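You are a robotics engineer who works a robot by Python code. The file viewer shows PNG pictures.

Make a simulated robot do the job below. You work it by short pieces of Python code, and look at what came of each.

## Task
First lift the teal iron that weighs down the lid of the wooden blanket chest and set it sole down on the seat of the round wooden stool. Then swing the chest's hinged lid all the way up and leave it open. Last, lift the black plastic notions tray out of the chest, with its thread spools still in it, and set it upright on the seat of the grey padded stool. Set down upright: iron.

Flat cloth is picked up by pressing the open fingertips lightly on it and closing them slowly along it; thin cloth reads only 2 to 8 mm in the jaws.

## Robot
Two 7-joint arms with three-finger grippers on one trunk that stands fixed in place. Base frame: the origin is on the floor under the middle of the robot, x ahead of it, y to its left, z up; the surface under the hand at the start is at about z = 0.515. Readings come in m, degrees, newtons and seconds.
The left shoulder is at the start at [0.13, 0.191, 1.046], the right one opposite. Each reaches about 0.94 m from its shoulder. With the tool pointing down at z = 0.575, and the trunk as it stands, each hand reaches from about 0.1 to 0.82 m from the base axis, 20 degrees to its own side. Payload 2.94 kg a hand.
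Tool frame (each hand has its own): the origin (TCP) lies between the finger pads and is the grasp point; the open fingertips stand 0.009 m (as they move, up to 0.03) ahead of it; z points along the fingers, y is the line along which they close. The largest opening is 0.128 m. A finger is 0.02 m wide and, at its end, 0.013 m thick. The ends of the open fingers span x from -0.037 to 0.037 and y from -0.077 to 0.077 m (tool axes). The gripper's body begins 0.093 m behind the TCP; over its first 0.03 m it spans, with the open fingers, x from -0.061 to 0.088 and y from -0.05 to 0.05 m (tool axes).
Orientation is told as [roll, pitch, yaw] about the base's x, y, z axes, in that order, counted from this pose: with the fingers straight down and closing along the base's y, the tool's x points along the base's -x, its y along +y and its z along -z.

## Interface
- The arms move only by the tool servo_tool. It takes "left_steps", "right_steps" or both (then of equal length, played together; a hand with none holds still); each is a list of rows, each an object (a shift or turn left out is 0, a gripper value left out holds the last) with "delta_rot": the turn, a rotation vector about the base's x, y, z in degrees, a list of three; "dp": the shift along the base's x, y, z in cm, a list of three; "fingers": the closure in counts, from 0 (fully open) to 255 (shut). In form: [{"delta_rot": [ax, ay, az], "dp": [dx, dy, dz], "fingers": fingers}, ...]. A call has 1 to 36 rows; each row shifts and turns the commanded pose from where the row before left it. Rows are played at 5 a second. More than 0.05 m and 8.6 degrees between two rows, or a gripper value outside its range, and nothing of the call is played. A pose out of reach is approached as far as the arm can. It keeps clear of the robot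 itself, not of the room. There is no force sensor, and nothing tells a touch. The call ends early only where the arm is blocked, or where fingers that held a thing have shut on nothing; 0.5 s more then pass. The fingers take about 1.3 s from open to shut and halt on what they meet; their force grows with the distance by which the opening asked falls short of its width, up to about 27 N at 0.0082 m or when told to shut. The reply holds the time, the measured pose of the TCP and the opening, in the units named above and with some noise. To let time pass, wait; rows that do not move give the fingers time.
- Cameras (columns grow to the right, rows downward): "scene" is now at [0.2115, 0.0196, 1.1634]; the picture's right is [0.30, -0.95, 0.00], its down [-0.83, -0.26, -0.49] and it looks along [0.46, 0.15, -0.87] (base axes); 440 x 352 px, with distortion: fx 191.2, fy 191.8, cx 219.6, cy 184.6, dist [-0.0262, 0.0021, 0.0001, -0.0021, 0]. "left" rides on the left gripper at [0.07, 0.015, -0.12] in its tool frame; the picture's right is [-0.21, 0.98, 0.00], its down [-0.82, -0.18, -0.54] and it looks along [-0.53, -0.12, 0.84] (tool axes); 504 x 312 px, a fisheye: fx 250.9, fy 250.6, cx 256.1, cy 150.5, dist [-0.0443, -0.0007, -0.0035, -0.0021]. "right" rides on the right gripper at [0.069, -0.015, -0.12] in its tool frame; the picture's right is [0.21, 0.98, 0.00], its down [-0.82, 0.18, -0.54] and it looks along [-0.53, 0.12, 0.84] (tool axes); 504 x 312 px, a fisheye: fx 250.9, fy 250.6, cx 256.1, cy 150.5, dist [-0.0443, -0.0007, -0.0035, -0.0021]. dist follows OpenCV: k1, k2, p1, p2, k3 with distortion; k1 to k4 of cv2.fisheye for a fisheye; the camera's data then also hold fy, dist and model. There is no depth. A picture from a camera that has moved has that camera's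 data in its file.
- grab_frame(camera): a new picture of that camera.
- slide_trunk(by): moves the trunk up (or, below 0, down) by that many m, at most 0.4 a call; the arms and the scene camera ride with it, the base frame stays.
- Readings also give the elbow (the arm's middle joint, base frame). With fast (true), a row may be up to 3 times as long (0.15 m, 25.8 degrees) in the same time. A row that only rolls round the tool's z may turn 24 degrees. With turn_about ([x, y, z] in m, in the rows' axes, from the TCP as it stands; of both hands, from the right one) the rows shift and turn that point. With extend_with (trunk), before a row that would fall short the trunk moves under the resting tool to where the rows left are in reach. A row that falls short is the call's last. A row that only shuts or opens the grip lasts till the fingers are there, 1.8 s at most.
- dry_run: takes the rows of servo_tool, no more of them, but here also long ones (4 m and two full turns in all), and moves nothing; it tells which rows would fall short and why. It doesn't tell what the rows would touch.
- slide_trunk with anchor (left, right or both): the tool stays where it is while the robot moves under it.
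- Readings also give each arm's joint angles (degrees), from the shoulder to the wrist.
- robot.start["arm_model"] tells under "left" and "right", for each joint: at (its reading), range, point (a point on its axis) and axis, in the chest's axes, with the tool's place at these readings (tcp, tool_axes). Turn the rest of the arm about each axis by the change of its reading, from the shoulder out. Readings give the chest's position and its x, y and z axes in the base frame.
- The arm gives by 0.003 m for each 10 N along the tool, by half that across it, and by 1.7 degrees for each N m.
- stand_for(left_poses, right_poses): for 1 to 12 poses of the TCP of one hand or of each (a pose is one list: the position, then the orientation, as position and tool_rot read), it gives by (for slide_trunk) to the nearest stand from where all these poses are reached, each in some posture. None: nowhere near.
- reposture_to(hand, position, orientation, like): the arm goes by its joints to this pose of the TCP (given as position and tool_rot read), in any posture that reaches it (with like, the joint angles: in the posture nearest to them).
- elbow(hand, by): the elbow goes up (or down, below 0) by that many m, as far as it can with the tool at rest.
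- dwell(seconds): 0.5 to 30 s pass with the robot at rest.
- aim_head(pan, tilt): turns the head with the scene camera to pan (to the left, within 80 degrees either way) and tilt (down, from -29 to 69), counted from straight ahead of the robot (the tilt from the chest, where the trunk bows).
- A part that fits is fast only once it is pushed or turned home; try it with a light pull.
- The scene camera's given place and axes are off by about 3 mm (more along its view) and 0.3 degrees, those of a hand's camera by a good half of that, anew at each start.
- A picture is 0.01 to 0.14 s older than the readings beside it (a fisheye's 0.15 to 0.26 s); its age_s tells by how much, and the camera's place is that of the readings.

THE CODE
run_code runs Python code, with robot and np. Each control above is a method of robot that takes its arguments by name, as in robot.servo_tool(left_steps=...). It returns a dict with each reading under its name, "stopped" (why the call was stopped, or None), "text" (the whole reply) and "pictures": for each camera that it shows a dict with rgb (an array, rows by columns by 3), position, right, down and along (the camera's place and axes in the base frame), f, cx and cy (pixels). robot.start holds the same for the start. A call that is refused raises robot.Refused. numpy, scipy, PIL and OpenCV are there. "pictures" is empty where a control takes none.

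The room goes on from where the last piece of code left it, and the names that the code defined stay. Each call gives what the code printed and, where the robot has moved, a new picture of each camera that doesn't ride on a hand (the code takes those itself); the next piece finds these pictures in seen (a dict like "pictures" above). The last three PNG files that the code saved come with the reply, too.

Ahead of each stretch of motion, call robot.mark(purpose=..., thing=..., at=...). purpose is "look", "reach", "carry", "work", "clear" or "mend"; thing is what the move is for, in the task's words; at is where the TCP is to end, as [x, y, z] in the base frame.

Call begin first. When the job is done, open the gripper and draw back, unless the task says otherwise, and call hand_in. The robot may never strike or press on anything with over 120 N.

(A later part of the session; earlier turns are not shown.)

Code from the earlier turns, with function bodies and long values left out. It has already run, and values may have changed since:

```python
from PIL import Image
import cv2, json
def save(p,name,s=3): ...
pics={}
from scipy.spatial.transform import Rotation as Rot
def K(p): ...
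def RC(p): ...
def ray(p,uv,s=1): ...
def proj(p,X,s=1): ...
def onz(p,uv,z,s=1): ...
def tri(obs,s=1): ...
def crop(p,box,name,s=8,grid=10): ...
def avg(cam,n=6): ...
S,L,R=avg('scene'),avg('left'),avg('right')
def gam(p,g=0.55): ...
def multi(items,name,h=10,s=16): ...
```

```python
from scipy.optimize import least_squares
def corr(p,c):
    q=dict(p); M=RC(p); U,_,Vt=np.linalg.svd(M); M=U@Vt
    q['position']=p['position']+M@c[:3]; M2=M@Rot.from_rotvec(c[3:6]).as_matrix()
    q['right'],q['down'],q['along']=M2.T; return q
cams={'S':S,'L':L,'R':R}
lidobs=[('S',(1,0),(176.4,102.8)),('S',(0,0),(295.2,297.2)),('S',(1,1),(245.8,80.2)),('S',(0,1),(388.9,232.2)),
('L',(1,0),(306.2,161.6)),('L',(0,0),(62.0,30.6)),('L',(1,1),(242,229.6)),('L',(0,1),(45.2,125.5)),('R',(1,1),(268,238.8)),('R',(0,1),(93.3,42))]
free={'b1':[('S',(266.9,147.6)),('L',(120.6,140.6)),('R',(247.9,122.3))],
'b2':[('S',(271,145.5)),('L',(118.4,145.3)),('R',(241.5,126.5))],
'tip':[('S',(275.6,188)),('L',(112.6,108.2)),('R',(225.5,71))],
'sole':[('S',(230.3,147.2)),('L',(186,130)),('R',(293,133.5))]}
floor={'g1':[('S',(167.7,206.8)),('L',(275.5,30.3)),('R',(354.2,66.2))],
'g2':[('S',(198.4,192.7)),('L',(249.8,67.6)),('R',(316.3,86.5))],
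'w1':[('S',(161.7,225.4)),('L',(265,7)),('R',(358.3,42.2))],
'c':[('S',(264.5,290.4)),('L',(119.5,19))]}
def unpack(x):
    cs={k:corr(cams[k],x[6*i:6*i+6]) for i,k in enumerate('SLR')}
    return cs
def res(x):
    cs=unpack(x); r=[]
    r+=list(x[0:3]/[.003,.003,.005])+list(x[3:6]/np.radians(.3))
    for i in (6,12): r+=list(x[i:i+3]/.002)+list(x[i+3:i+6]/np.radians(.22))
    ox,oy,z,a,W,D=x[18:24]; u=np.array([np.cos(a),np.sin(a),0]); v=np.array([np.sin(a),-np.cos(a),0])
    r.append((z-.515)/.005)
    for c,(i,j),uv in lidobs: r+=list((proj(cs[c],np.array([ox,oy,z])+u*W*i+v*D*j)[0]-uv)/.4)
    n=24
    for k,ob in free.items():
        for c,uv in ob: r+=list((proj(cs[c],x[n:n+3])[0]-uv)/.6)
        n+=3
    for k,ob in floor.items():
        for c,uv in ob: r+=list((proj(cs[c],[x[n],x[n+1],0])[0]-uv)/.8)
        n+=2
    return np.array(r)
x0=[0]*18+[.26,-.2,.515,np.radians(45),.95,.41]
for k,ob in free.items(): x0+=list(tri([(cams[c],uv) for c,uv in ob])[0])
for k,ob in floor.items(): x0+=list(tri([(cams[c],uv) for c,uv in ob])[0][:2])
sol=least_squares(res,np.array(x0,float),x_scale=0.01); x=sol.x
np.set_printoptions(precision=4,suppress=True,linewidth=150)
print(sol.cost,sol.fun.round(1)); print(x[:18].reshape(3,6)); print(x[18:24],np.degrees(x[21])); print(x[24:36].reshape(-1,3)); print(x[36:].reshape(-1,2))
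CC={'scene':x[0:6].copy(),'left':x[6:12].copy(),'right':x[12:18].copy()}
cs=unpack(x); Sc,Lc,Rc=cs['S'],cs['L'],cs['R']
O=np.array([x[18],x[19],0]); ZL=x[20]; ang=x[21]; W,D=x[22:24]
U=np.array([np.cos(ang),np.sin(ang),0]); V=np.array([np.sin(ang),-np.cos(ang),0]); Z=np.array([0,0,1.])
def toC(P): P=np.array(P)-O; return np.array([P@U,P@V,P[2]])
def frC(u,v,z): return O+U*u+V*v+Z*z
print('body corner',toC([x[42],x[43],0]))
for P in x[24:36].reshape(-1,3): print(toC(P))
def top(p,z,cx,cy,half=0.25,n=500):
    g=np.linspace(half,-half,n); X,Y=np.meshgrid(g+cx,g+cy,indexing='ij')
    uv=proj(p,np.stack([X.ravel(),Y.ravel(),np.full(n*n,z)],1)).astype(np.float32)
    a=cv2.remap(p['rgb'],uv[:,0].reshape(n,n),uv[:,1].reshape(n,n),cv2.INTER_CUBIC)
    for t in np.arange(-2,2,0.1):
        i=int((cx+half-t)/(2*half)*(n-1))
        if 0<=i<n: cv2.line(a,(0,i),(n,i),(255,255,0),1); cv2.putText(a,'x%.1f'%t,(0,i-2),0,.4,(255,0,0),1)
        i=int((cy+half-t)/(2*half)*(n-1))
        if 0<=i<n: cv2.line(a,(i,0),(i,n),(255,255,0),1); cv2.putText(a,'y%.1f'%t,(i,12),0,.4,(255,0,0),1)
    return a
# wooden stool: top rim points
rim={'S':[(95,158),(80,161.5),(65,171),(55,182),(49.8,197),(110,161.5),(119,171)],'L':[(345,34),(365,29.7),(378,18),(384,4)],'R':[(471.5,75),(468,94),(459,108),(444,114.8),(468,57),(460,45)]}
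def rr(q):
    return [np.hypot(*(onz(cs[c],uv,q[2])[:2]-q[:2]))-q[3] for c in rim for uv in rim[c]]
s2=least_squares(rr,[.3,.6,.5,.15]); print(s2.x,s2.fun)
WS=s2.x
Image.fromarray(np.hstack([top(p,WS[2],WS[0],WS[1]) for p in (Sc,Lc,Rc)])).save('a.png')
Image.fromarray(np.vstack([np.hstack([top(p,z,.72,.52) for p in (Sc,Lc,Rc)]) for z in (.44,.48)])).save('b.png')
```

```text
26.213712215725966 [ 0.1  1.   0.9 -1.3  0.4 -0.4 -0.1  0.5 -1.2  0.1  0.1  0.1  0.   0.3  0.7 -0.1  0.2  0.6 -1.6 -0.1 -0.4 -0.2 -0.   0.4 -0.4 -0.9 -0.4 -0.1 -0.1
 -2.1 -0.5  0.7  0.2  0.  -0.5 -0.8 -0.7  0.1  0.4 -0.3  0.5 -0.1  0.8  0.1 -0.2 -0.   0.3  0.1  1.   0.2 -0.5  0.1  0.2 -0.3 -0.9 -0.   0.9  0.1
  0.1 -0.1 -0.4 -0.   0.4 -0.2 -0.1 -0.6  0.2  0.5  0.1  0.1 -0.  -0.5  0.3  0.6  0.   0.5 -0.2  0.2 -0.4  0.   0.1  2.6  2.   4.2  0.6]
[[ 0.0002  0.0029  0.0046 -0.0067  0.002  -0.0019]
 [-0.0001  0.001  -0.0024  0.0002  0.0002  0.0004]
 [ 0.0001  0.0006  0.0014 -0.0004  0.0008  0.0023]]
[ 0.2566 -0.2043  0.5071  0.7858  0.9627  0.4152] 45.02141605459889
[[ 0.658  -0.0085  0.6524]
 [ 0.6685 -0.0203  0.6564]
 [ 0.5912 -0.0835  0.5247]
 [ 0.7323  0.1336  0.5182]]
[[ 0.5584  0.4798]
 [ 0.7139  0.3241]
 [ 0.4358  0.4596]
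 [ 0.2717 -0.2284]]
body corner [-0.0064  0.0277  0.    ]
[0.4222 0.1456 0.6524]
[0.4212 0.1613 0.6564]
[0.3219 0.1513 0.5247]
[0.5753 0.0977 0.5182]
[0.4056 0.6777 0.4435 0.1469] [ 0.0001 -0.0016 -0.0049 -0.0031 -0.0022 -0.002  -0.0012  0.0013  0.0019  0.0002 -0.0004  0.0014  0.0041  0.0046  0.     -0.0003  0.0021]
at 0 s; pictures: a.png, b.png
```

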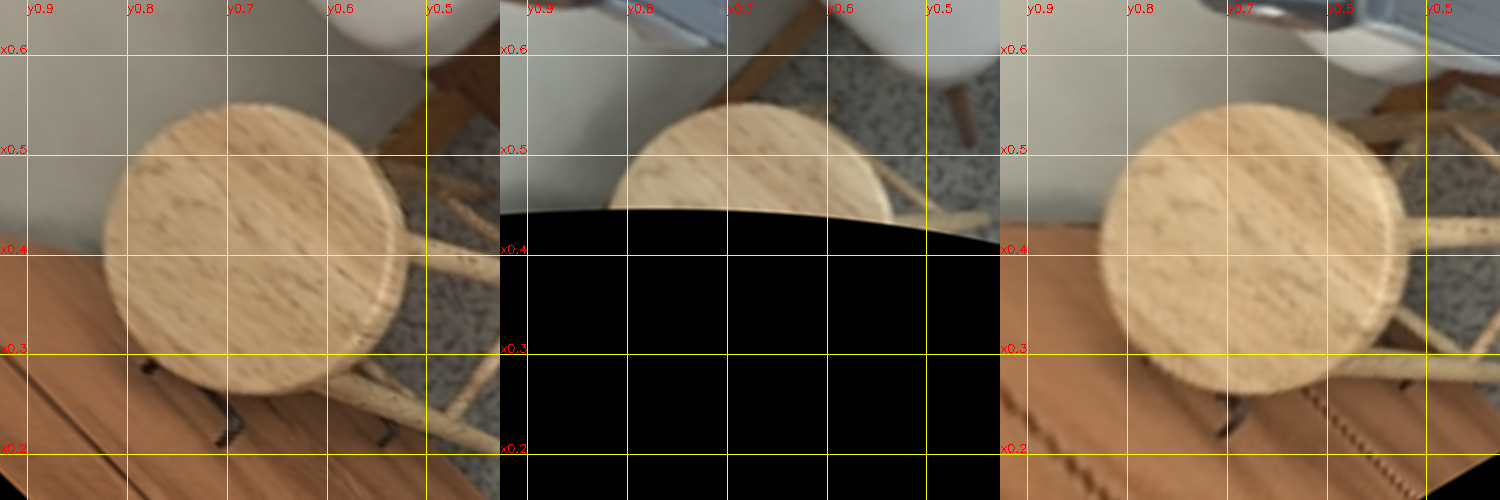

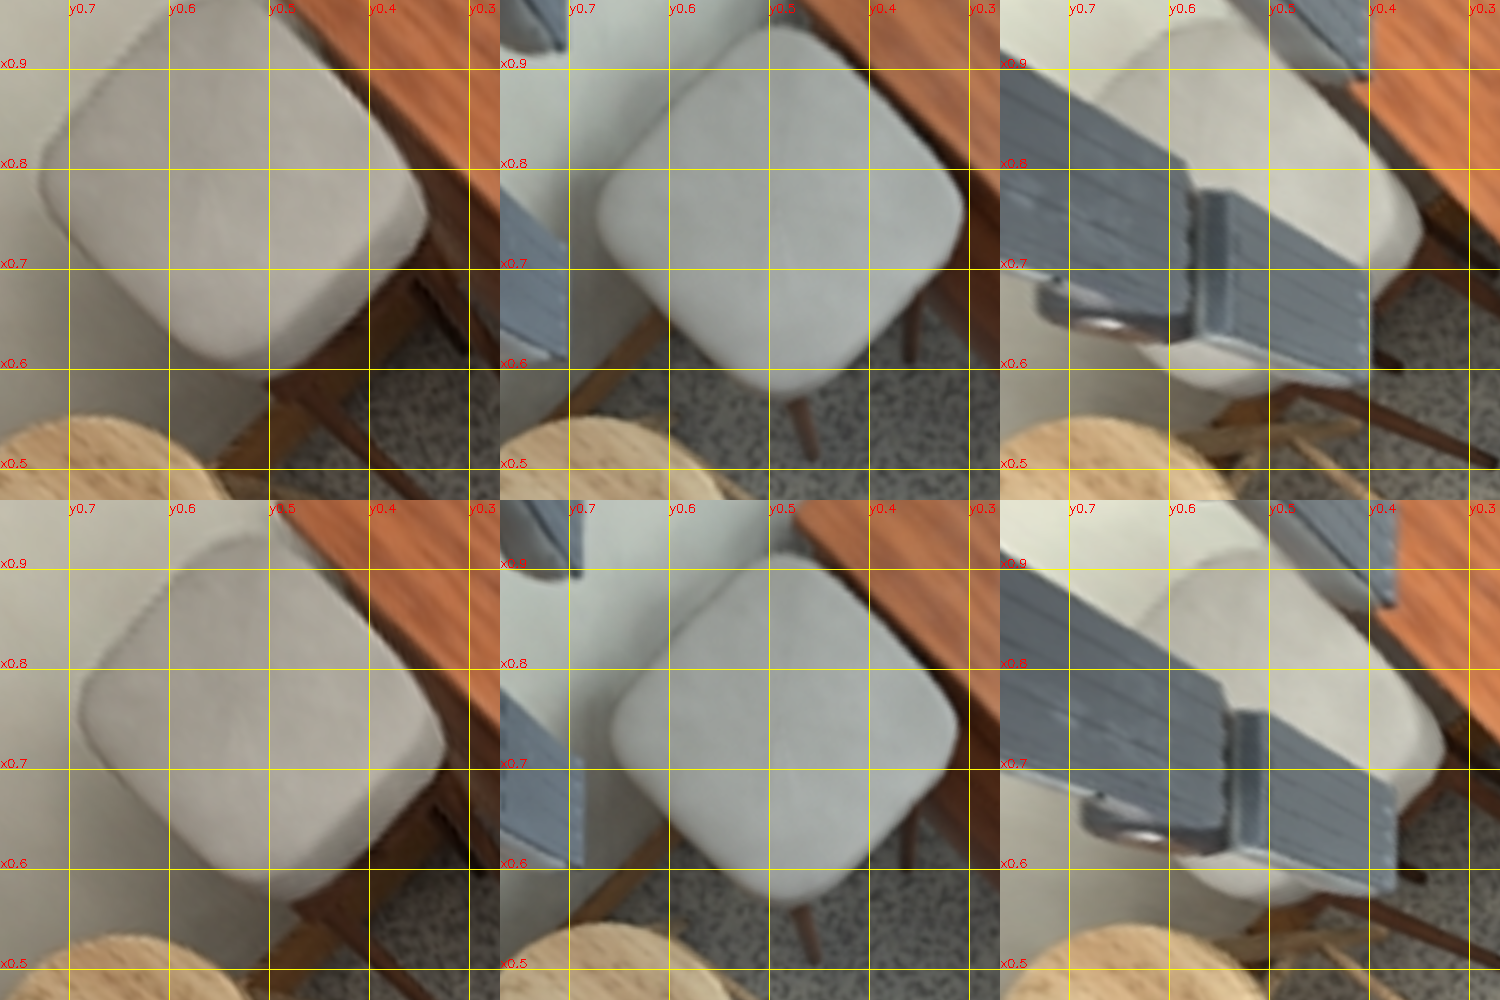

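```python
free['c']=floor.pop('c')
x0=[0]*18+[.26,-.2,.515,np.radians(45),.95,.41]
for k,ob in free.items(): x0+=list(tri([(cams[c],uv) for c,uv in ob])[0])
for k,ob in floor.items(): x0+=list(tri([(cams[c],uv) for c,uv in ob])[0][:2])
sol=least_squares(res,np.array(x0,float),x_scale=0.01); x=sol.x
print(sol.cost); print(x[:18].reshape(3,6)); print(x[18:24],np.degrees(x[21])); print(x[24:39].reshape(-1,3))
CC={'scene':x[0:6].copy(),'left':x[6:12].copy(),'right':x[12:18].copy()}
cs=unpack(x); Sc,Lc,Rc=cs['S'],cs['L'],cs['R']
O=np.array([x[18],x[19],0]); ZL=x[20]; ang=x[21]; W,D=x[22:24]
U=np.array([np.cos(ang),np.sin(ang),0]); V=np.array([np.sin(ang),-np.cos(ang),0])
for k,P in zip(free,x[24:39].reshape(-1,3)): print(k,toC(P))
def samp(p,X):
    uv=proj(p,X.reshape(-1,3)).astype(np.float32); g=p['rgb'].astype(np.float32).mean(2)
    return cv2.remap(g,uv[:,0].reshape(X.shape[:2]),uv[:,1].reshape(X.shape[:2]),cv2.INTER_CUBIC)
def sweep(pa,pb,c,z0,hx,hy,zs):
    X,Y=np.meshgrid(np.arange(-hx,hx,.002)+c[0],np.arange(-hy,hy,.002)+c[1]); P0=np.stack([X,Y,X*0+z0],2); out=[]
    hp=lambda a: cv2.GaussianBlur(a,(0,0),1.2)-cv2.GaussianBlur(a,(0,0),7)
    a=hp(samp(pa,P0))
    for z in zs:
        o=pa['position']; P=o+(P0-o)*(z-o[2])/(z0-o[2]); b=hp(samp(pb,P))
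        out.append(np.corrcoef(a.ravel(),b.ravel())[0,1])
    i=np.argmax(out); return round(zs[i],4),round(out[i],2)
zs=np.arange(.40,.56,.001)
print('wood',sweep(Sc,Lc,(.485,.68),.445,.025,.085,zs),sweep(Sc,Rc,(.405,.68),.445,.09,.09,zs),sweep(Rc,Lc,(.485,.68),.445,.025,.085,zs))
for c in [frC(.17,.2,0),frC(.78,.17,0)]:
  print('lid',sweep(Sc,Lc,c,.51,.07,.07,zs),sweep(Sc,Rc,c,.51,.07,.07,zs),sweep(Rc,Lc,c,.51,.07,.07,zs))
s2=least_squares(rr,[.3,.6,.5,.15]); print(s2.x); WS=s2.x
Image.fromarray(np.vstack([np.hstack([top(p,z,.70,.48) for p in (Sc,Lc,Rc)]) for z in (.52,.55)])).save('b.png')
Image.fromarray(np.vstack([np.hstack([top(p,z,.70,.02,.15) for p in (Sc,Lc,Rc)]) for z in (.518,.64)])).save('a.png')
```

```text
9.307422962230689
[[ 0.0006  0.0031  0.0055 -0.0052  0.0014 -0.0019]
 [-0.0004  0.0013 -0.0025  0.0009 -0.002  -0.0005]
 [ 0.0006  0.0004  0.0016 -0.0005  0.0009  0.0017]]
[ 0.2573 -0.2021  0.5119  0.786   0.9557  0.4124] 45.03462483562204
[[ 0.6564 -0.0082  0.6553]
 [ 0.6667 -0.0199  0.6594]
 [ 0.5897 -0.0826  0.5291]
 [ 0.7302  0.1331  0.5218]
 [ 0.2726 -0.1961  0.0958]]
b1 [0.4192 0.1454 0.6553]
b2 [0.4182 0.161  0.6594]
tip [0.3194 0.1508 0.5291]
sole [0.5714 0.0977 0.5218]
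c [0.015  0.0066 0.0958]
wood (np.float64(0.448), np.float64(0.96)) (np.float64(0.453), np.float64(0.97)) (np.float64(0.45), np.float64(0.98))
lid (np.float64(0.517), np.float64(0.86)) (np.float64(0.514), np.float64(0.95)) (np.float64(0.517), np.float64(0.92))
lid (np.float64(0.516), np.float64(0.98)) (np.float64(0.513), np.float64(0.99)) (np.float64(0.514), np.float64(0.98))
[0.4054 0.674  0.4475 0.146 ]
at 0 s; pictures: b.png, a.png
```

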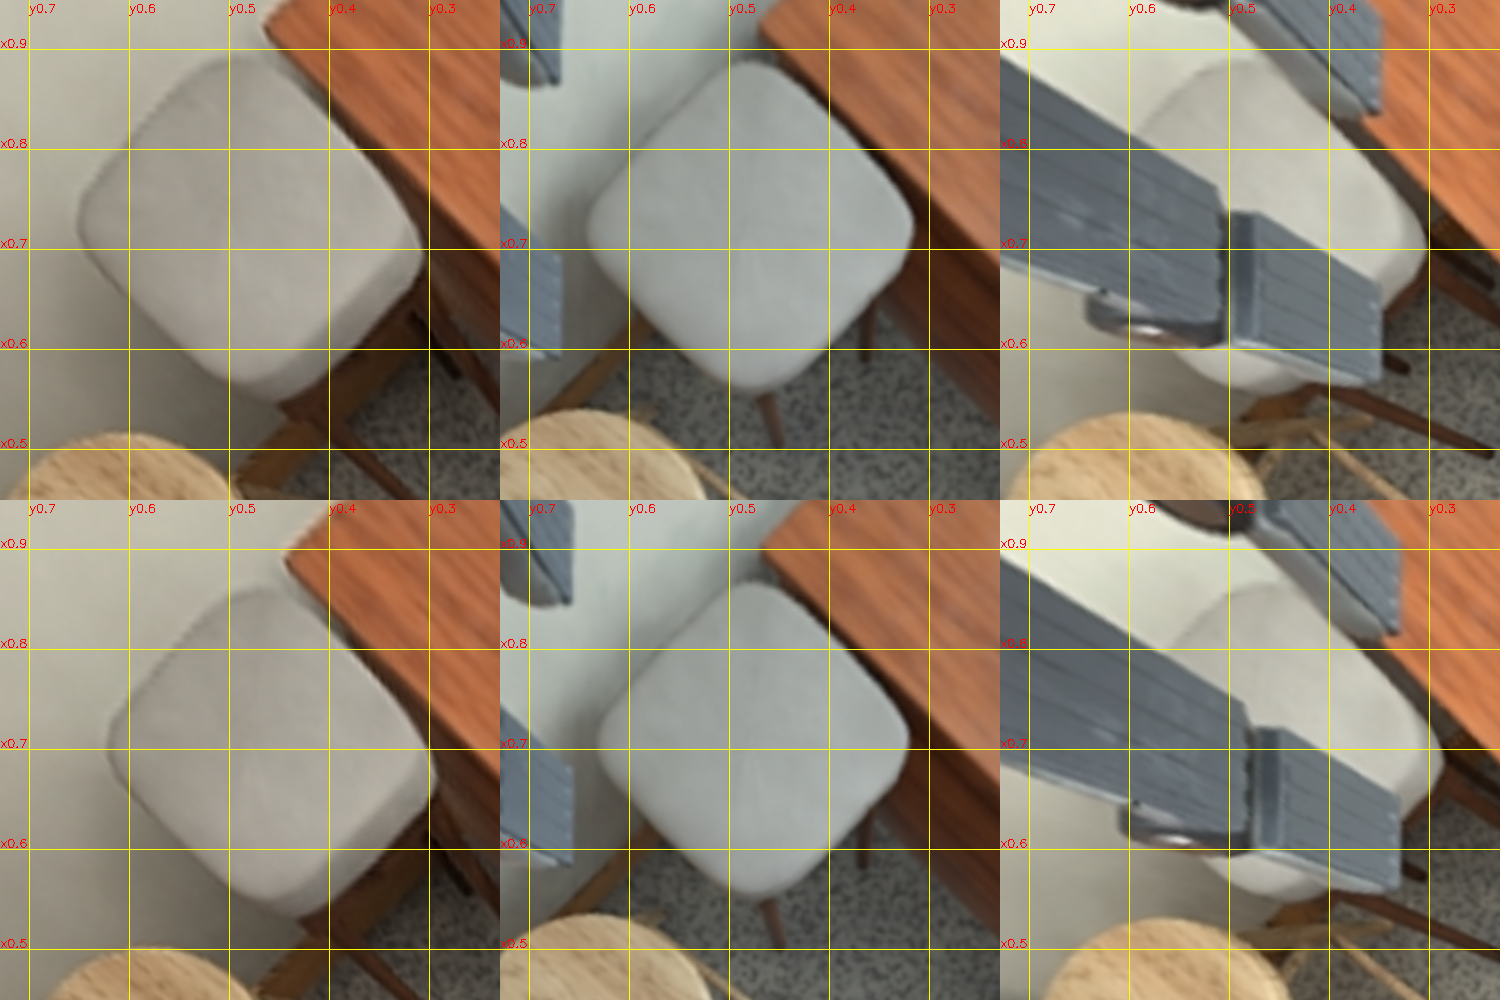

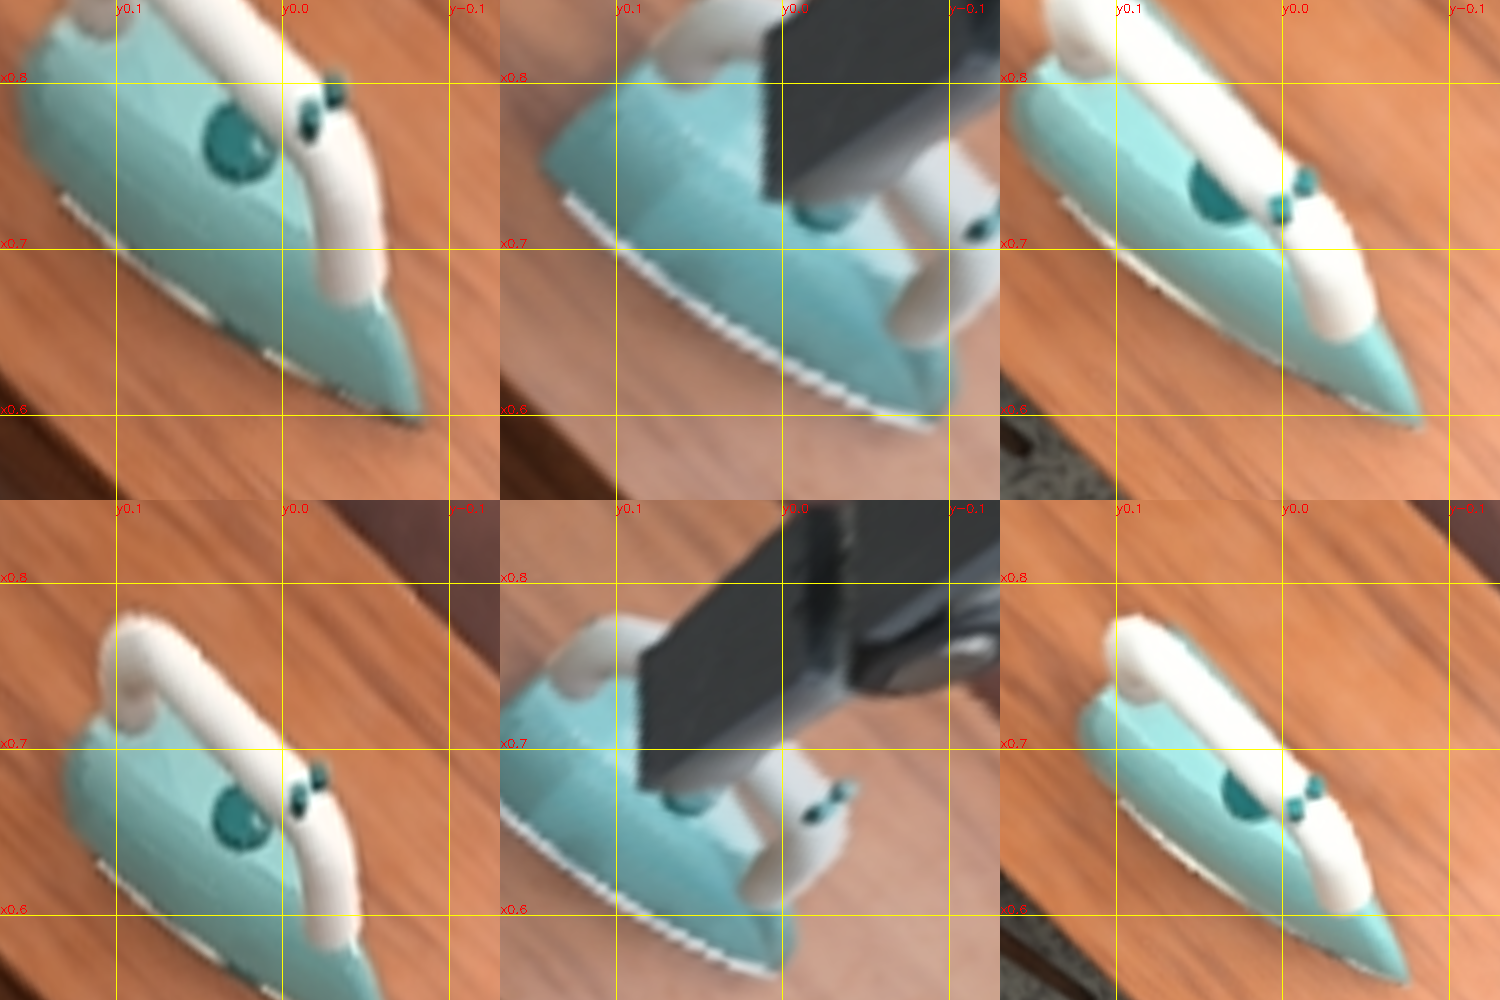

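```python
ZL=0.515
def plane(p,c,a,b,ha,hb,res=0.0005,step=0.02,la=0,lb=0):
    ga=np.arange(-ha,ha,res); gb=np.arange(hb,-hb,-res); A,B=np.meshgrid(ga,gb)
    P=np.array(c)+A[...,None]*a+B[...,None]*b
    uv=proj(p,P.reshape(-1,3)).astype(np.float32)
    im=cv2.remap(p['rgb'],uv[:,0].reshape(A.shape),uv[:,1].reshape(A.shape),cv2.INTER_CUBIC); ov=im.copy()
    for t in np.arange(-2,2,step):
        i=int(round((t-la+ha)/res))
        if 0<=i<len(ga): cv2.line(ov,(i,0),(i,len(gb)),(255,255,0),1); cv2.putText(im,'%.2f'%t,(i-12,12),0,.35,(0,0,255),1);cv2.putText(ov,'%.2f'%t,(i-12,12),0,.35,(0,0,255),1)
        i=int(round((lb+hb-t)/res))
        if 0<=i<len(gb): cv2.line(ov,(0,i),(len(ga),i),(255,255,0),1); cv2.putText(im,'%.2f'%t,(0,i-2),0,.35,(0,0,255),1);cv2.putText(ov,'%.2f'%t,(0,i-2),0,.35,(0,0,255),1)
    return cv2.addWeighted(im,.7,ov,.3,0)
Image.fromarray(np.vstack([plane(p,frC(.47,.153,.6),U,Z,.18,.1,la=.47,lb=.6) for p in (Sc,Lc)])).save('a.png')
# vertical body edge
def vpl(p,uvs):
    ds=[ray(p,uv)[1][:2] for uv in uvs]; ds=[d/np.linalg.norm(d) for d in ds]; print([np.degrees(np.arctan2(d[1],d[0])) for d in ds]); return p['position'][:2],np.mean(ds,0)
o1,d1=vpl(Sc,[(270,290.4),(280,290.5),(287,290.6)]);o2,d2=vpl(Lc,[(74,32),(90,26.7),(105,22.7)])
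t=np.linalg.solve(np.stack([d1,-d2],1),o2-o1); print(toC([*(o1+t[0]*d1),0]))
print(toC(Sc['position']),toC(Lc['position']),toC(Rc['position']),toC([0,0,0]))
print('shoulders',toC([.13,.191,1.046]),toC([.13,-.191,1.046]))
print('wall',[toC(onz(Sc,uv,0)) for uv in [(133,179.5),(178,162)]],[toC(onz(Lc,uv,0)) for uv in [(329,62),(349,35)]])
print('dresser',toC(onz(Sc,(320,857),0,3)),onz(Sc,(320,857),0,3))
print('stool',toC(WS[:3]),toC([.72,.478,.53]))
print('handle',toC(tri([(Sc,(48.5,226.5)),(Rc,(465.5,40))])[0]))
crop(gam(L,0.5),(100,10,320,180),'b.png',6)
```

```text
[np.float64(-74.11627835998966), np.float64(-74.01799609808938), np.float64(-73.99515548488264)]
[np.float64(-104.57150441168227), np.float64(-104.80930362905993), np.float64(-104.91298221896595)]
[0.0111 0.0147 0.    ]
[ 0.1242 -0.1885  1.1571] [ 0.5658 -0.3081  1.1739] [0.2266 0.0021 1.1394] [-0.0389 -0.3249  0.    ]
shoulders [ 0.1882 -0.3679  1.046 ] [-0.0821 -0.0979  1.046 ]
wall [array([ 1.0023, -0.4132,  0.    ]), array([ 0.9958, -0.0776,  0.    ])] [array([ 0.9938, -0.2915,  0.    ]), array([ 0.9915, -0.4664,  0.    ])]
dresser [ 0.4185 -0.7215  0.    ] [0.0426 0.6039 0.    ]
stool [ 0.7245 -0.5143  0.4475] [ 0.8082 -0.1532  0.53  ]
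handle [ 0.6333 -0.697   0.4112]
at 0 s; pictures: a.png, b.png
```

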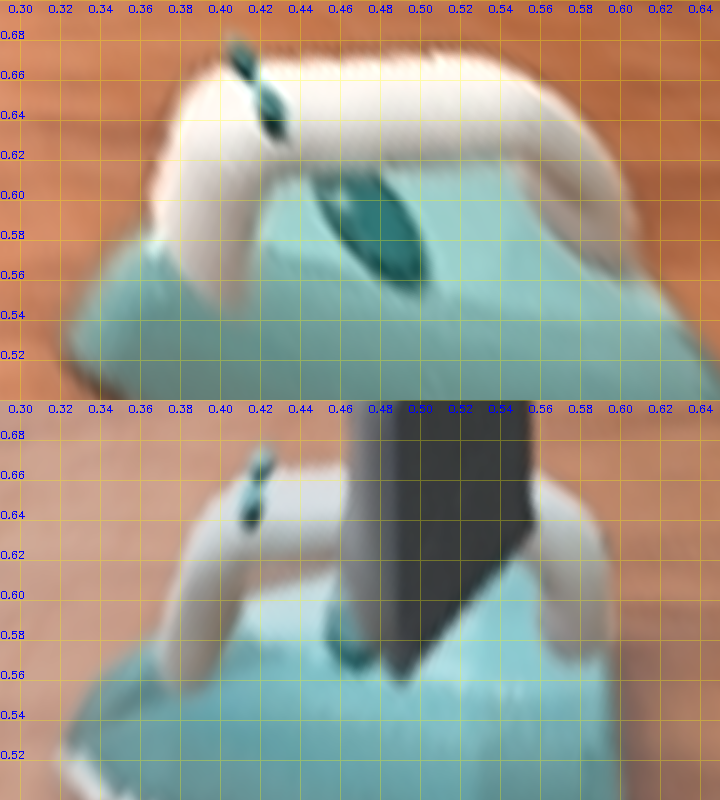

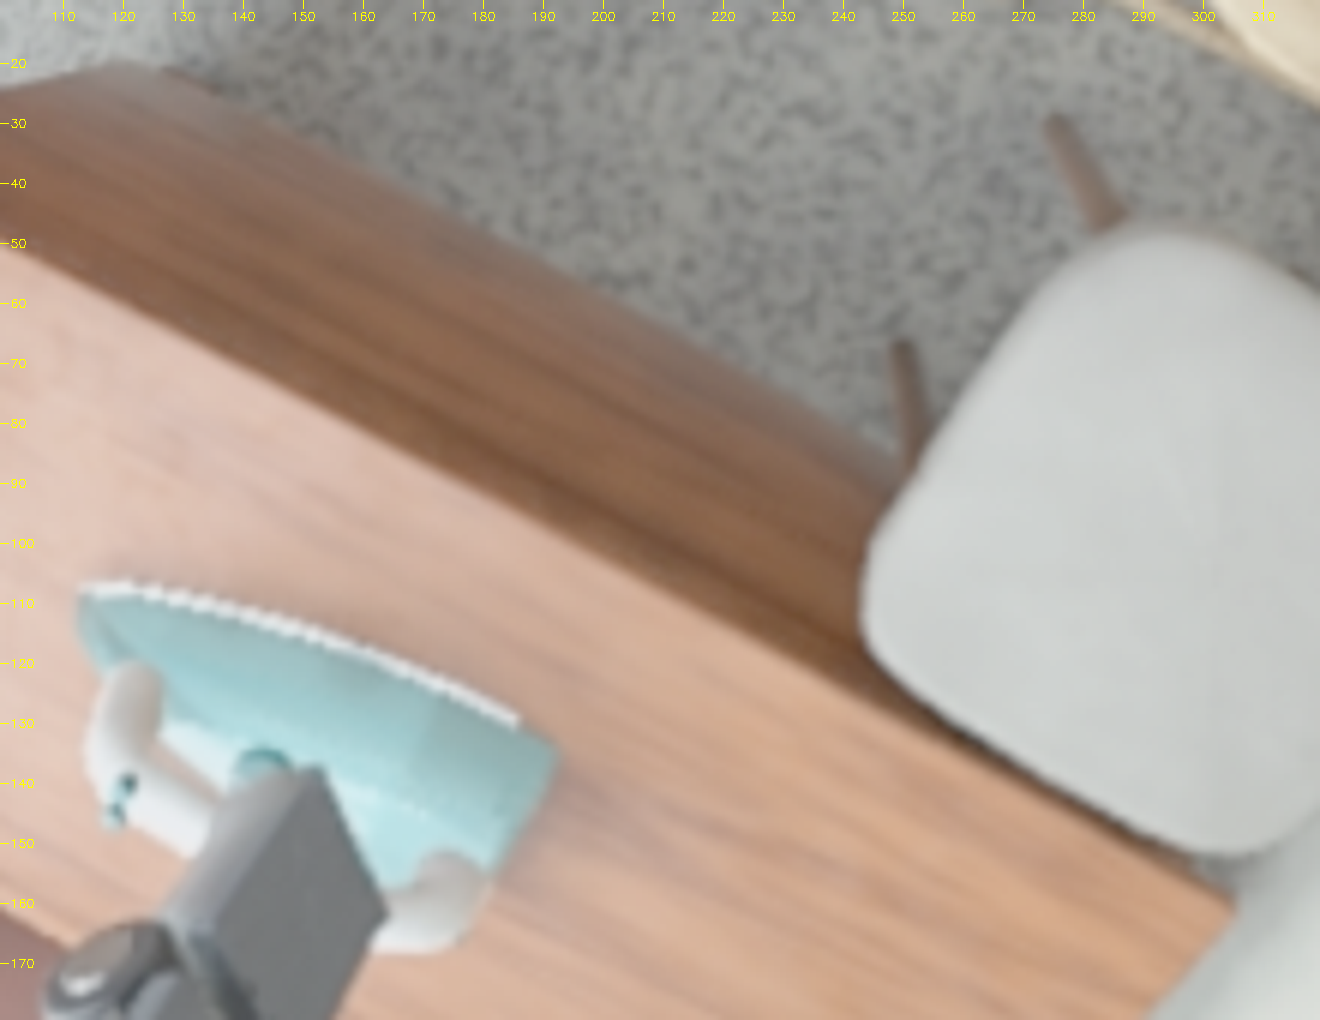

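```python
from scipy.interpolate import CubicSpline, PchipInterpolator
from scipy.spatial.transform import Slerp
R0=np.diag([-1.,1,-1])
def rpy2R(r): return Rot.from_euler('xyz',r,degrees=True).as_matrix()@R0
def R2rpy(M): return Rot.from_matrix(M@R0.T).as_euler('xyz',degrees=True)
def onpl(p,uv,n,P0,s=1):
    o,d=ray(p,uv,s); return o+d*((np.array(P0)-o)@n)/(d@n)
print('dresser',toC(onpl(Lc,(1428,26),V,frC(0,-.72,0),3)),toC(onpl(Rc,(1508,372),V,frC(0,-.72,0),3)),toC(onpl(Sc,(0,420),V,frC(0,-.72,0),3)))
# finger geometry from the hand camera
st=robot.start
Rt=rpy2R(st['left_tool_rot']); Pt=np.array(st['left_position'])
for uv in [(1079,157),(1085,255),(1157,304),(1157,185),(1176,205),(1178,325),(1089,408),(1089,480),(1143,555)]:
    print(uv,Rt.T@(onpl(L,uv,Rt[:,1],Pt+Rt[:,1]*.064,3)-Pt))
for uv in [(458,413),(492,486),(445,572),(403,495)]:
    print(uv,Rt.T@(onpl(L,uv,Rt[:,1],Pt-Rt[:,1]*.064,3)-Pt))
last=dict(st)
def pose(h): return np.array(last[h+'_position']),rpy2R(last[h+'_tool_rot'])
def ease(n,a=0.25):
    t=(np.arange(n*20)+.5)/(n*20); v=np.minimum(1,np.minimum(t,1-t)/a); v=np.sin(v*np.pi/2)**1.5
    s=np.cumsum(v)/v.sum(); return s[19::20]
def path(P0,Rm0,wps,n=None,vmax=0.04,wmax=7.0,blend=0.08):
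    # polyline with rounded corners; wps: (pos,R)
    Ps=[np.array(P0)]+[np.array(w[0],float) for w in wps]; Rs=[Rm0]+[w[1] for w in wps]
    seg=[max(np.linalg.norm(Ps[i+1]-Ps[i]),np.degrees(Rot.from_matrix(Rs[i+1]@Rs[i].T).magnitude())*vmax/wmax,1e-4) for i in range(len(wps))]
    c=np.r_[0,np.cumsum(seg)]; sl=Slerp(c,Rot.from_matrix(Rs))
    lin=lambda s: np.array([np.interp(s,c,[p[k] for p in Ps]) for k in range(3)])
    if n is None: n=max(3,int(np.ceil(c[-1]/vmax*1.29)))
    out=[]
    for s in np.clip(ease(n)*c[-1],0,c[-1]):
        P=lin(s);Rm=sl(s)
        for i in range(1,len(c)-1):
            b=min(blend,seg[i-1]/2,seg[i]/2)
            if abs(s-c[i])<b:
                t=(s-c[i]+b)/(2*b); P=(1-t)**2*lin(c[i]-b)+2*t*(1-t)*Ps[i]+t*t*lin(c[i]+b)
                Rm=Slerp([0,1],Rot.concatenate([sl(c[i]-b+t*b),sl(c[i]+t*b)]))(t)
        out.append((P,Rm.as_matrix()))
    return out
def rows(P0,Rm0,poses,f=None):
    out=[]
    for i,(P,Rm) in enumerate(poses):
        r={'dp':[float(a) for a in (P-P0)*100],'delta_rot':[float(a) for a in Rot.from_matrix(Rm@Rm0.T).as_rotvec(degrees=True)]}
        if f is not None:
            fi=f[i] if hasattr(f,'__len__') else f
            if fi is not None: r['fingers']=int(round(fi))
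        out.append(r);P0,Rm0=P,Rm
    return out
def show(r):
    global last
    last.update({k:v for k,v in r.items() if k!='pictures'}); print(r['text'])
Ri=rpy2R([0,0,45]); G=frC(.482,.153,.641); print(G)
PL=np.array([.405,.673,.641-.065])+U*.012
P0,Rm0=pose('left')
w=[(G+Z*.12,Ri),(G,Ri),(G+Z*.1,Ri),(PL+Z*.16,Ri),(PL,Ri)]
print(robot.dry_run(left_steps=rows(P0,Rm0,w))['text'])
```

```text
dresser [ 0.9687 -0.72    0.7034] [ 0.9566 -0.72    0.5937] [ 0.9728 -0.72    0.5984]
(1079, 157) [0.0383 0.064  0.0041]
(1085, 255) [0.0193 0.064  0.0049]
(1157, 304) [ 0.0218  0.064  -0.0253]
(1157, 185) [ 0.0405  0.064  -0.0261]
(1176, 205) [ 0.0391  0.064  -0.0317]
(1178, 325) [ 0.0215  0.064  -0.0323]
(1089, 408) [-0.0137  0.064   0.0047]
(1089, 480) [-0.0312  0.064   0.0037]
(1143, 555) [-0.0267  0.064  -0.0267]
(458, 413) [ 0.0109 -0.064   0.009 ]
(492, 486) [-0.0081 -0.064   0.0089]
(445, 572) [-0.0067 -0.064  -0.0215]
(403, 495) [ 0.0114 -0.064  -0.0211]
[0.7062 0.0308 0.641 ]
every row is in reach
at 0 s; pictures: scene
```

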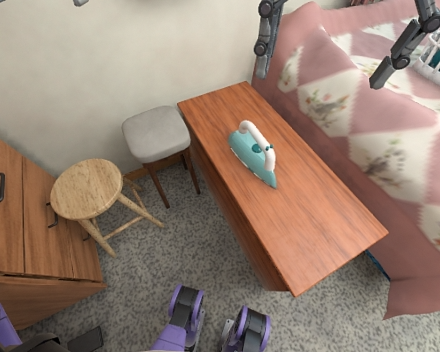

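```python
G=frC(.482,.153,.648)
robot.mark(purpose='reach',thing='teal iron',at=G.tolist())
P0,Rm0=pose('left')
ps=path(P0,Rm0,[(G+Z*.17+np.array([-.01,.02,0]),Ri),(G+Z*.085,Ri)])
rw=rows(P0,Rm0,ps,np.linspace(0,90,len(ps)))
print(len(rw),max(np.linalg.norm(r['dp']) for r in rw),max(np.linalg.norm(r['delta_rot']) for r in rw))
d=robot.dry_run(left_steps=rw)['text'];print(d)
if 'every row' in d:
    show(robot.servo_tool(left_steps=rw)); cmd={'left':ps[-1]}
    L1=corr(avg('left',3),CC['left']); save(L1,'a.png')
    Image.fromarray(np.hstack([plane(p,frC(.48,.153,.641),-V*-1,U,.1,.16,la=.153,lb=.48) for p in (L1,Sc,Rc)])).save('b.png')
```

```text
18 3.919718192154091 3.824779726283951
every row is in reach
t: 3.9
left_position: [0.7062, 0.0287, 0.733]
left_tool_rot: [0.3, 0.2, 45.0]
left_width: 0.0823
left_joint angles: [107.9, 42.1, -64.4, 72.0, 77.6, -90.5, 97.6]
left_elbow: [0.4785, 0.2784, 0.9755]
right_position: [0.4861, -0.0281, 1.021]
right_tool_rot: [0.1, 0.0, 0.0]
right_width: 0.128
right_joint angles: [124.8, 55.2, -46.6, 113.0, -71.4, 115.2, -88.4]
right_elbow: [0.4686, -0.3303, 1.1061]
left joints allow a turn about the tool's z of: [270.0, -90.0]
trunk travel left (down, up): [-0.252, 0.295]
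chest position: [0.0839, -0.0005, 1.0521]
chest axes: [[0.7992, -0.0001, -0.6011], [0.0, 1.0, -0.0001], [0.6011, 0.0, 0.7992]]
head pan, tilt: [17.5, 60.9]
at 4 s; pictures: scene, a.png, b.png
```

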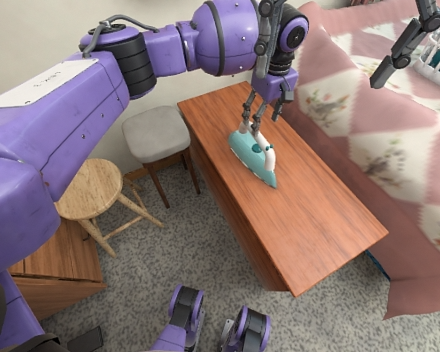

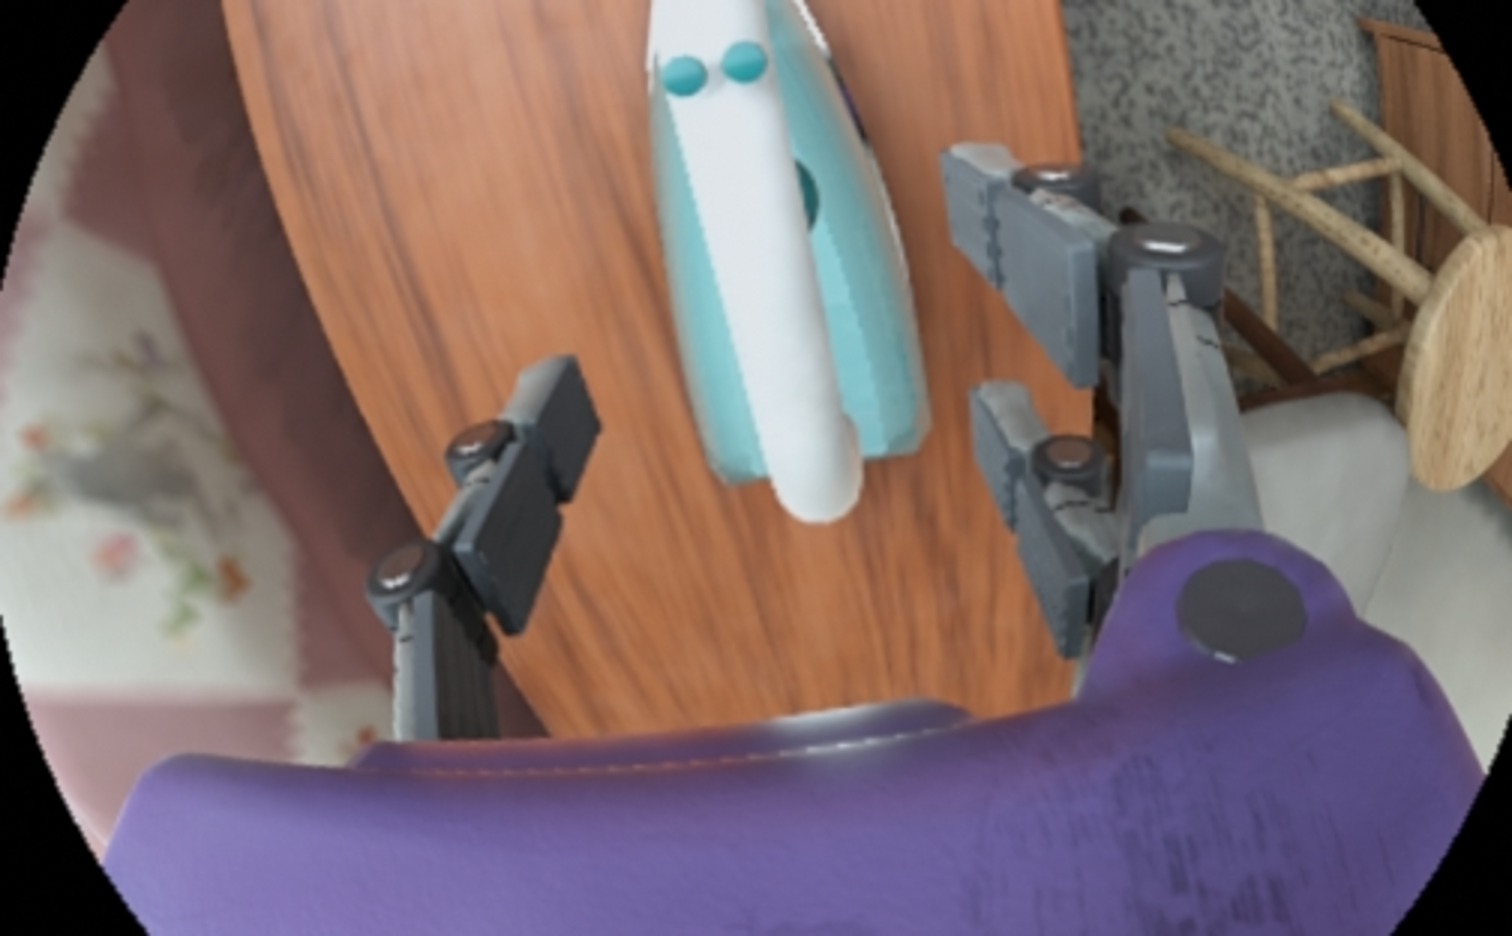

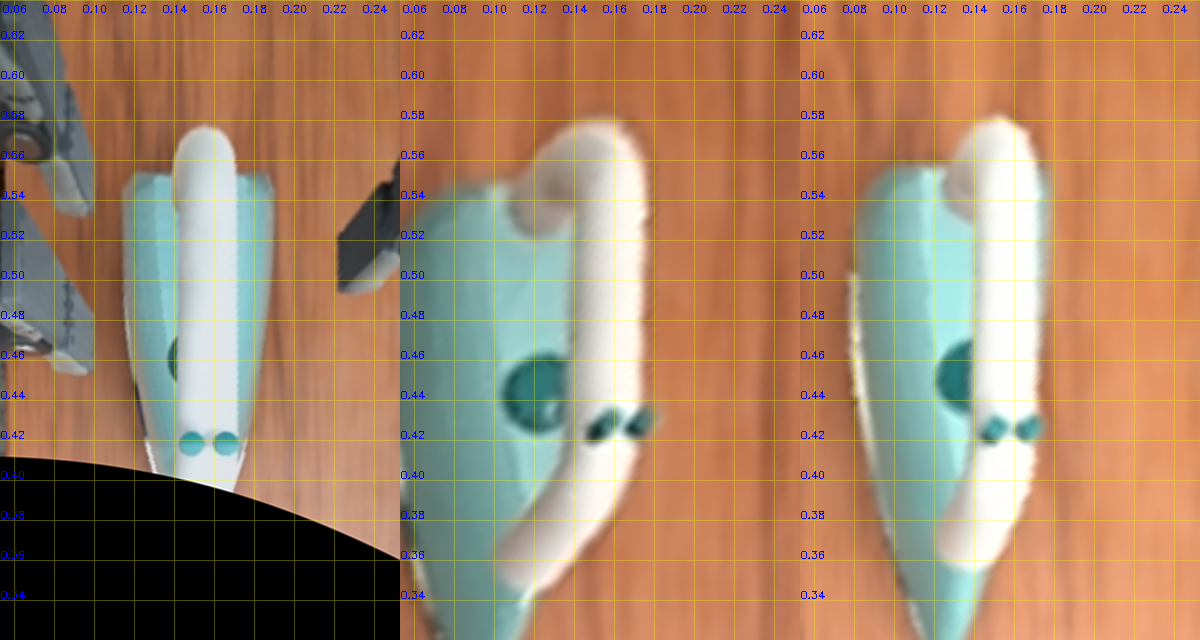

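```python
G=frC(.481,.1555,.648)
robot.mark(purpose='reach',thing='teal iron',at=G.tolist())
P0,Rm0=cmd['left']
ps=path(P0,Rm0,[(G,Ri)],n=6)
ps+= [ps[-1]]*5
rw=rows(P0,Rm0,ps,[90,95,105,115,125,135,155,175,190,205,255])
show(robot.servo_tool(left_steps=rw)); cmd['left']=ps[-1]
print(toC(last['left_position']))
L2=corr(avg('left',3),CC['left']); save(L2,'a.png',2)
R2=corr(avg('right',3),CC['right']); save(R2,'b.png',2)
gp=pose('left')
```

```text
t: 8.0
left_position: [0.7071, 0.0293, 0.6482]
left_tool_rot: [0.4, 0.0, 44.8]
left_width: 0.0288
left_joint angles: [103.0, 38.2, -67.4, 66.2, 74.0, -83.1, 95.1]
left_elbow: [0.4714, 0.2617, 0.9375]
right_position: [0.4861, -0.0282, 1.0209]
right_tool_rot: [0.1, 0.0, 0.0]
right_width: 0.128
right_joint angles: [124.8, 55.2, -46.6, 113.0, -71.4, 115.2, -88.4]
right_elbow: [0.4686, -0.3303, 1.1061]
left joints allow a turn about the tool's z of: [260.0, -80.0]
trunk travel left (down, up): [-0.252, 0.295]
chest position: [0.0838, -0.0006, 1.0522]
chest axes: [[0.7992, 0.0, -0.601], [0.0, 1.0, 0.0], [0.601, 0.0, 0.7992]]
head pan, tilt: [17.5, 60.9]
[0.4816 0.1547 0.6482]
at 8 s; pictures: scene, a.png, b.png
```

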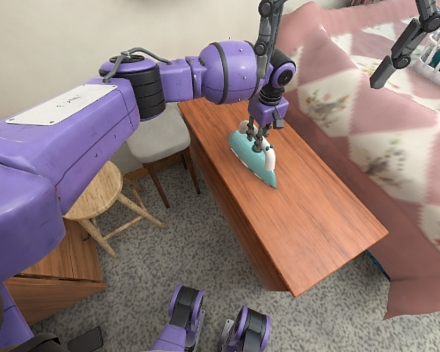

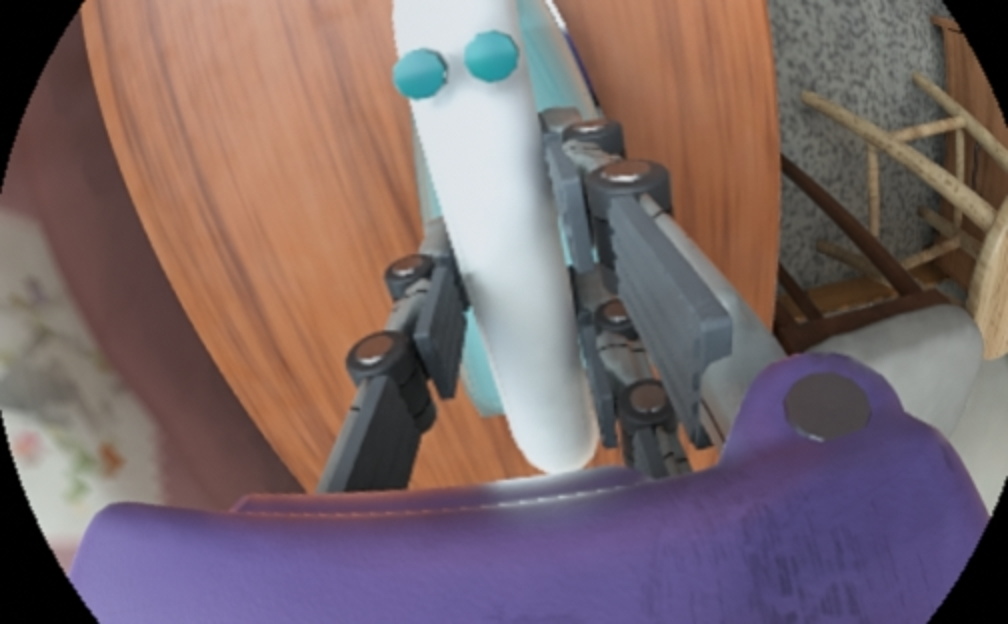

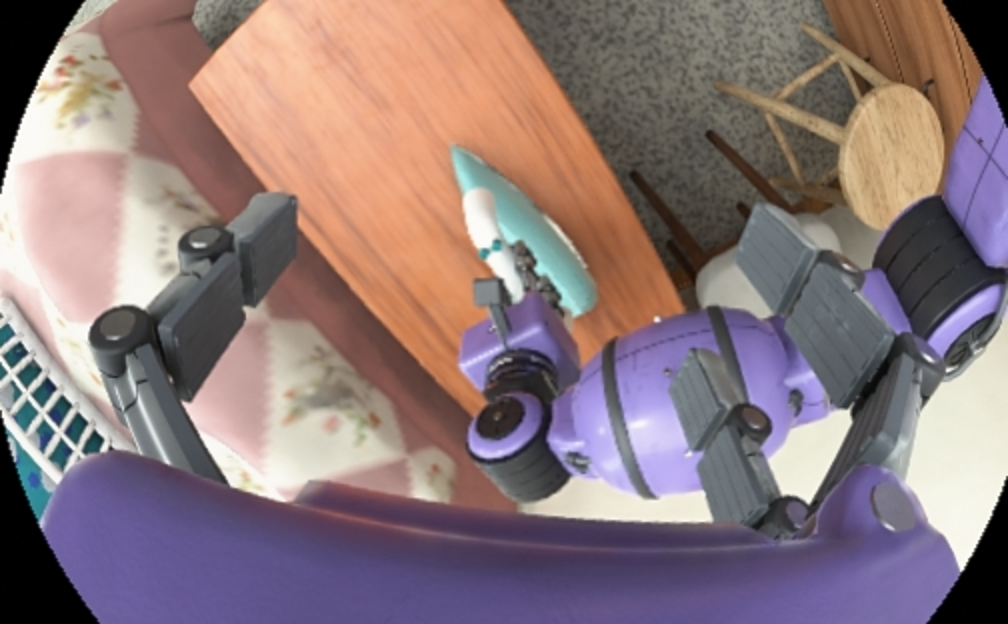

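```python
PL=np.array([.405,.673,.648-.065])+U*.014
robot.mark(purpose='carry',thing='teal iron',at=PL.tolist())
P0,Rm0=cmd['left']
ps=path(P0,Rm0,[(P0+Z*.065,Ri)],n=5)
show(robot.servo_tool(left_steps=rows(P0,Rm0,ps))); cmd['left']=ps[-1]
L3=corr(avg('left',3),CC['left']); save(L3,'a.png',2)
R3=corr(avg('right',3),CC['right']); save(R3,'b.png',2)
```

```text
t: 9.4
left_position: [0.708, 0.027, 0.7125]
left_tool_rot: [0.0, -0.1, 45.0]
left_width: 0.0288
left_joint angles: [106.4, 41.0, -64.4, 71.0, 76.0, -89.2, 97.1]
left_elbow: [0.4771, 0.2744, 0.9653]
right_position: [0.4883, -0.0291, 1.0203]
right_tool_rot: [0.1, 0.0, 0.0]
right_width: 0.128
right_joint angles: [124.8, 55.2, -46.6, 113.0, -71.4, 115.2, -88.4]
right_elbow: [0.4686, -0.3303, 1.1061]
left joints allow a turn about the tool's z of: [270.0, -80.0]
trunk travel left (down, up): [-0.252, 0.295]
chest position: [0.0834, -0.0003, 1.051]
chest axes: [[0.7987, 0.0, -0.6018], [0.0, 1.0, 0.0001], [0.6018, -0.0001, 0.7987]]
head pan, tilt: [17.5, 60.9]
at 9 s; pictures: scene, a.png, b.png
```

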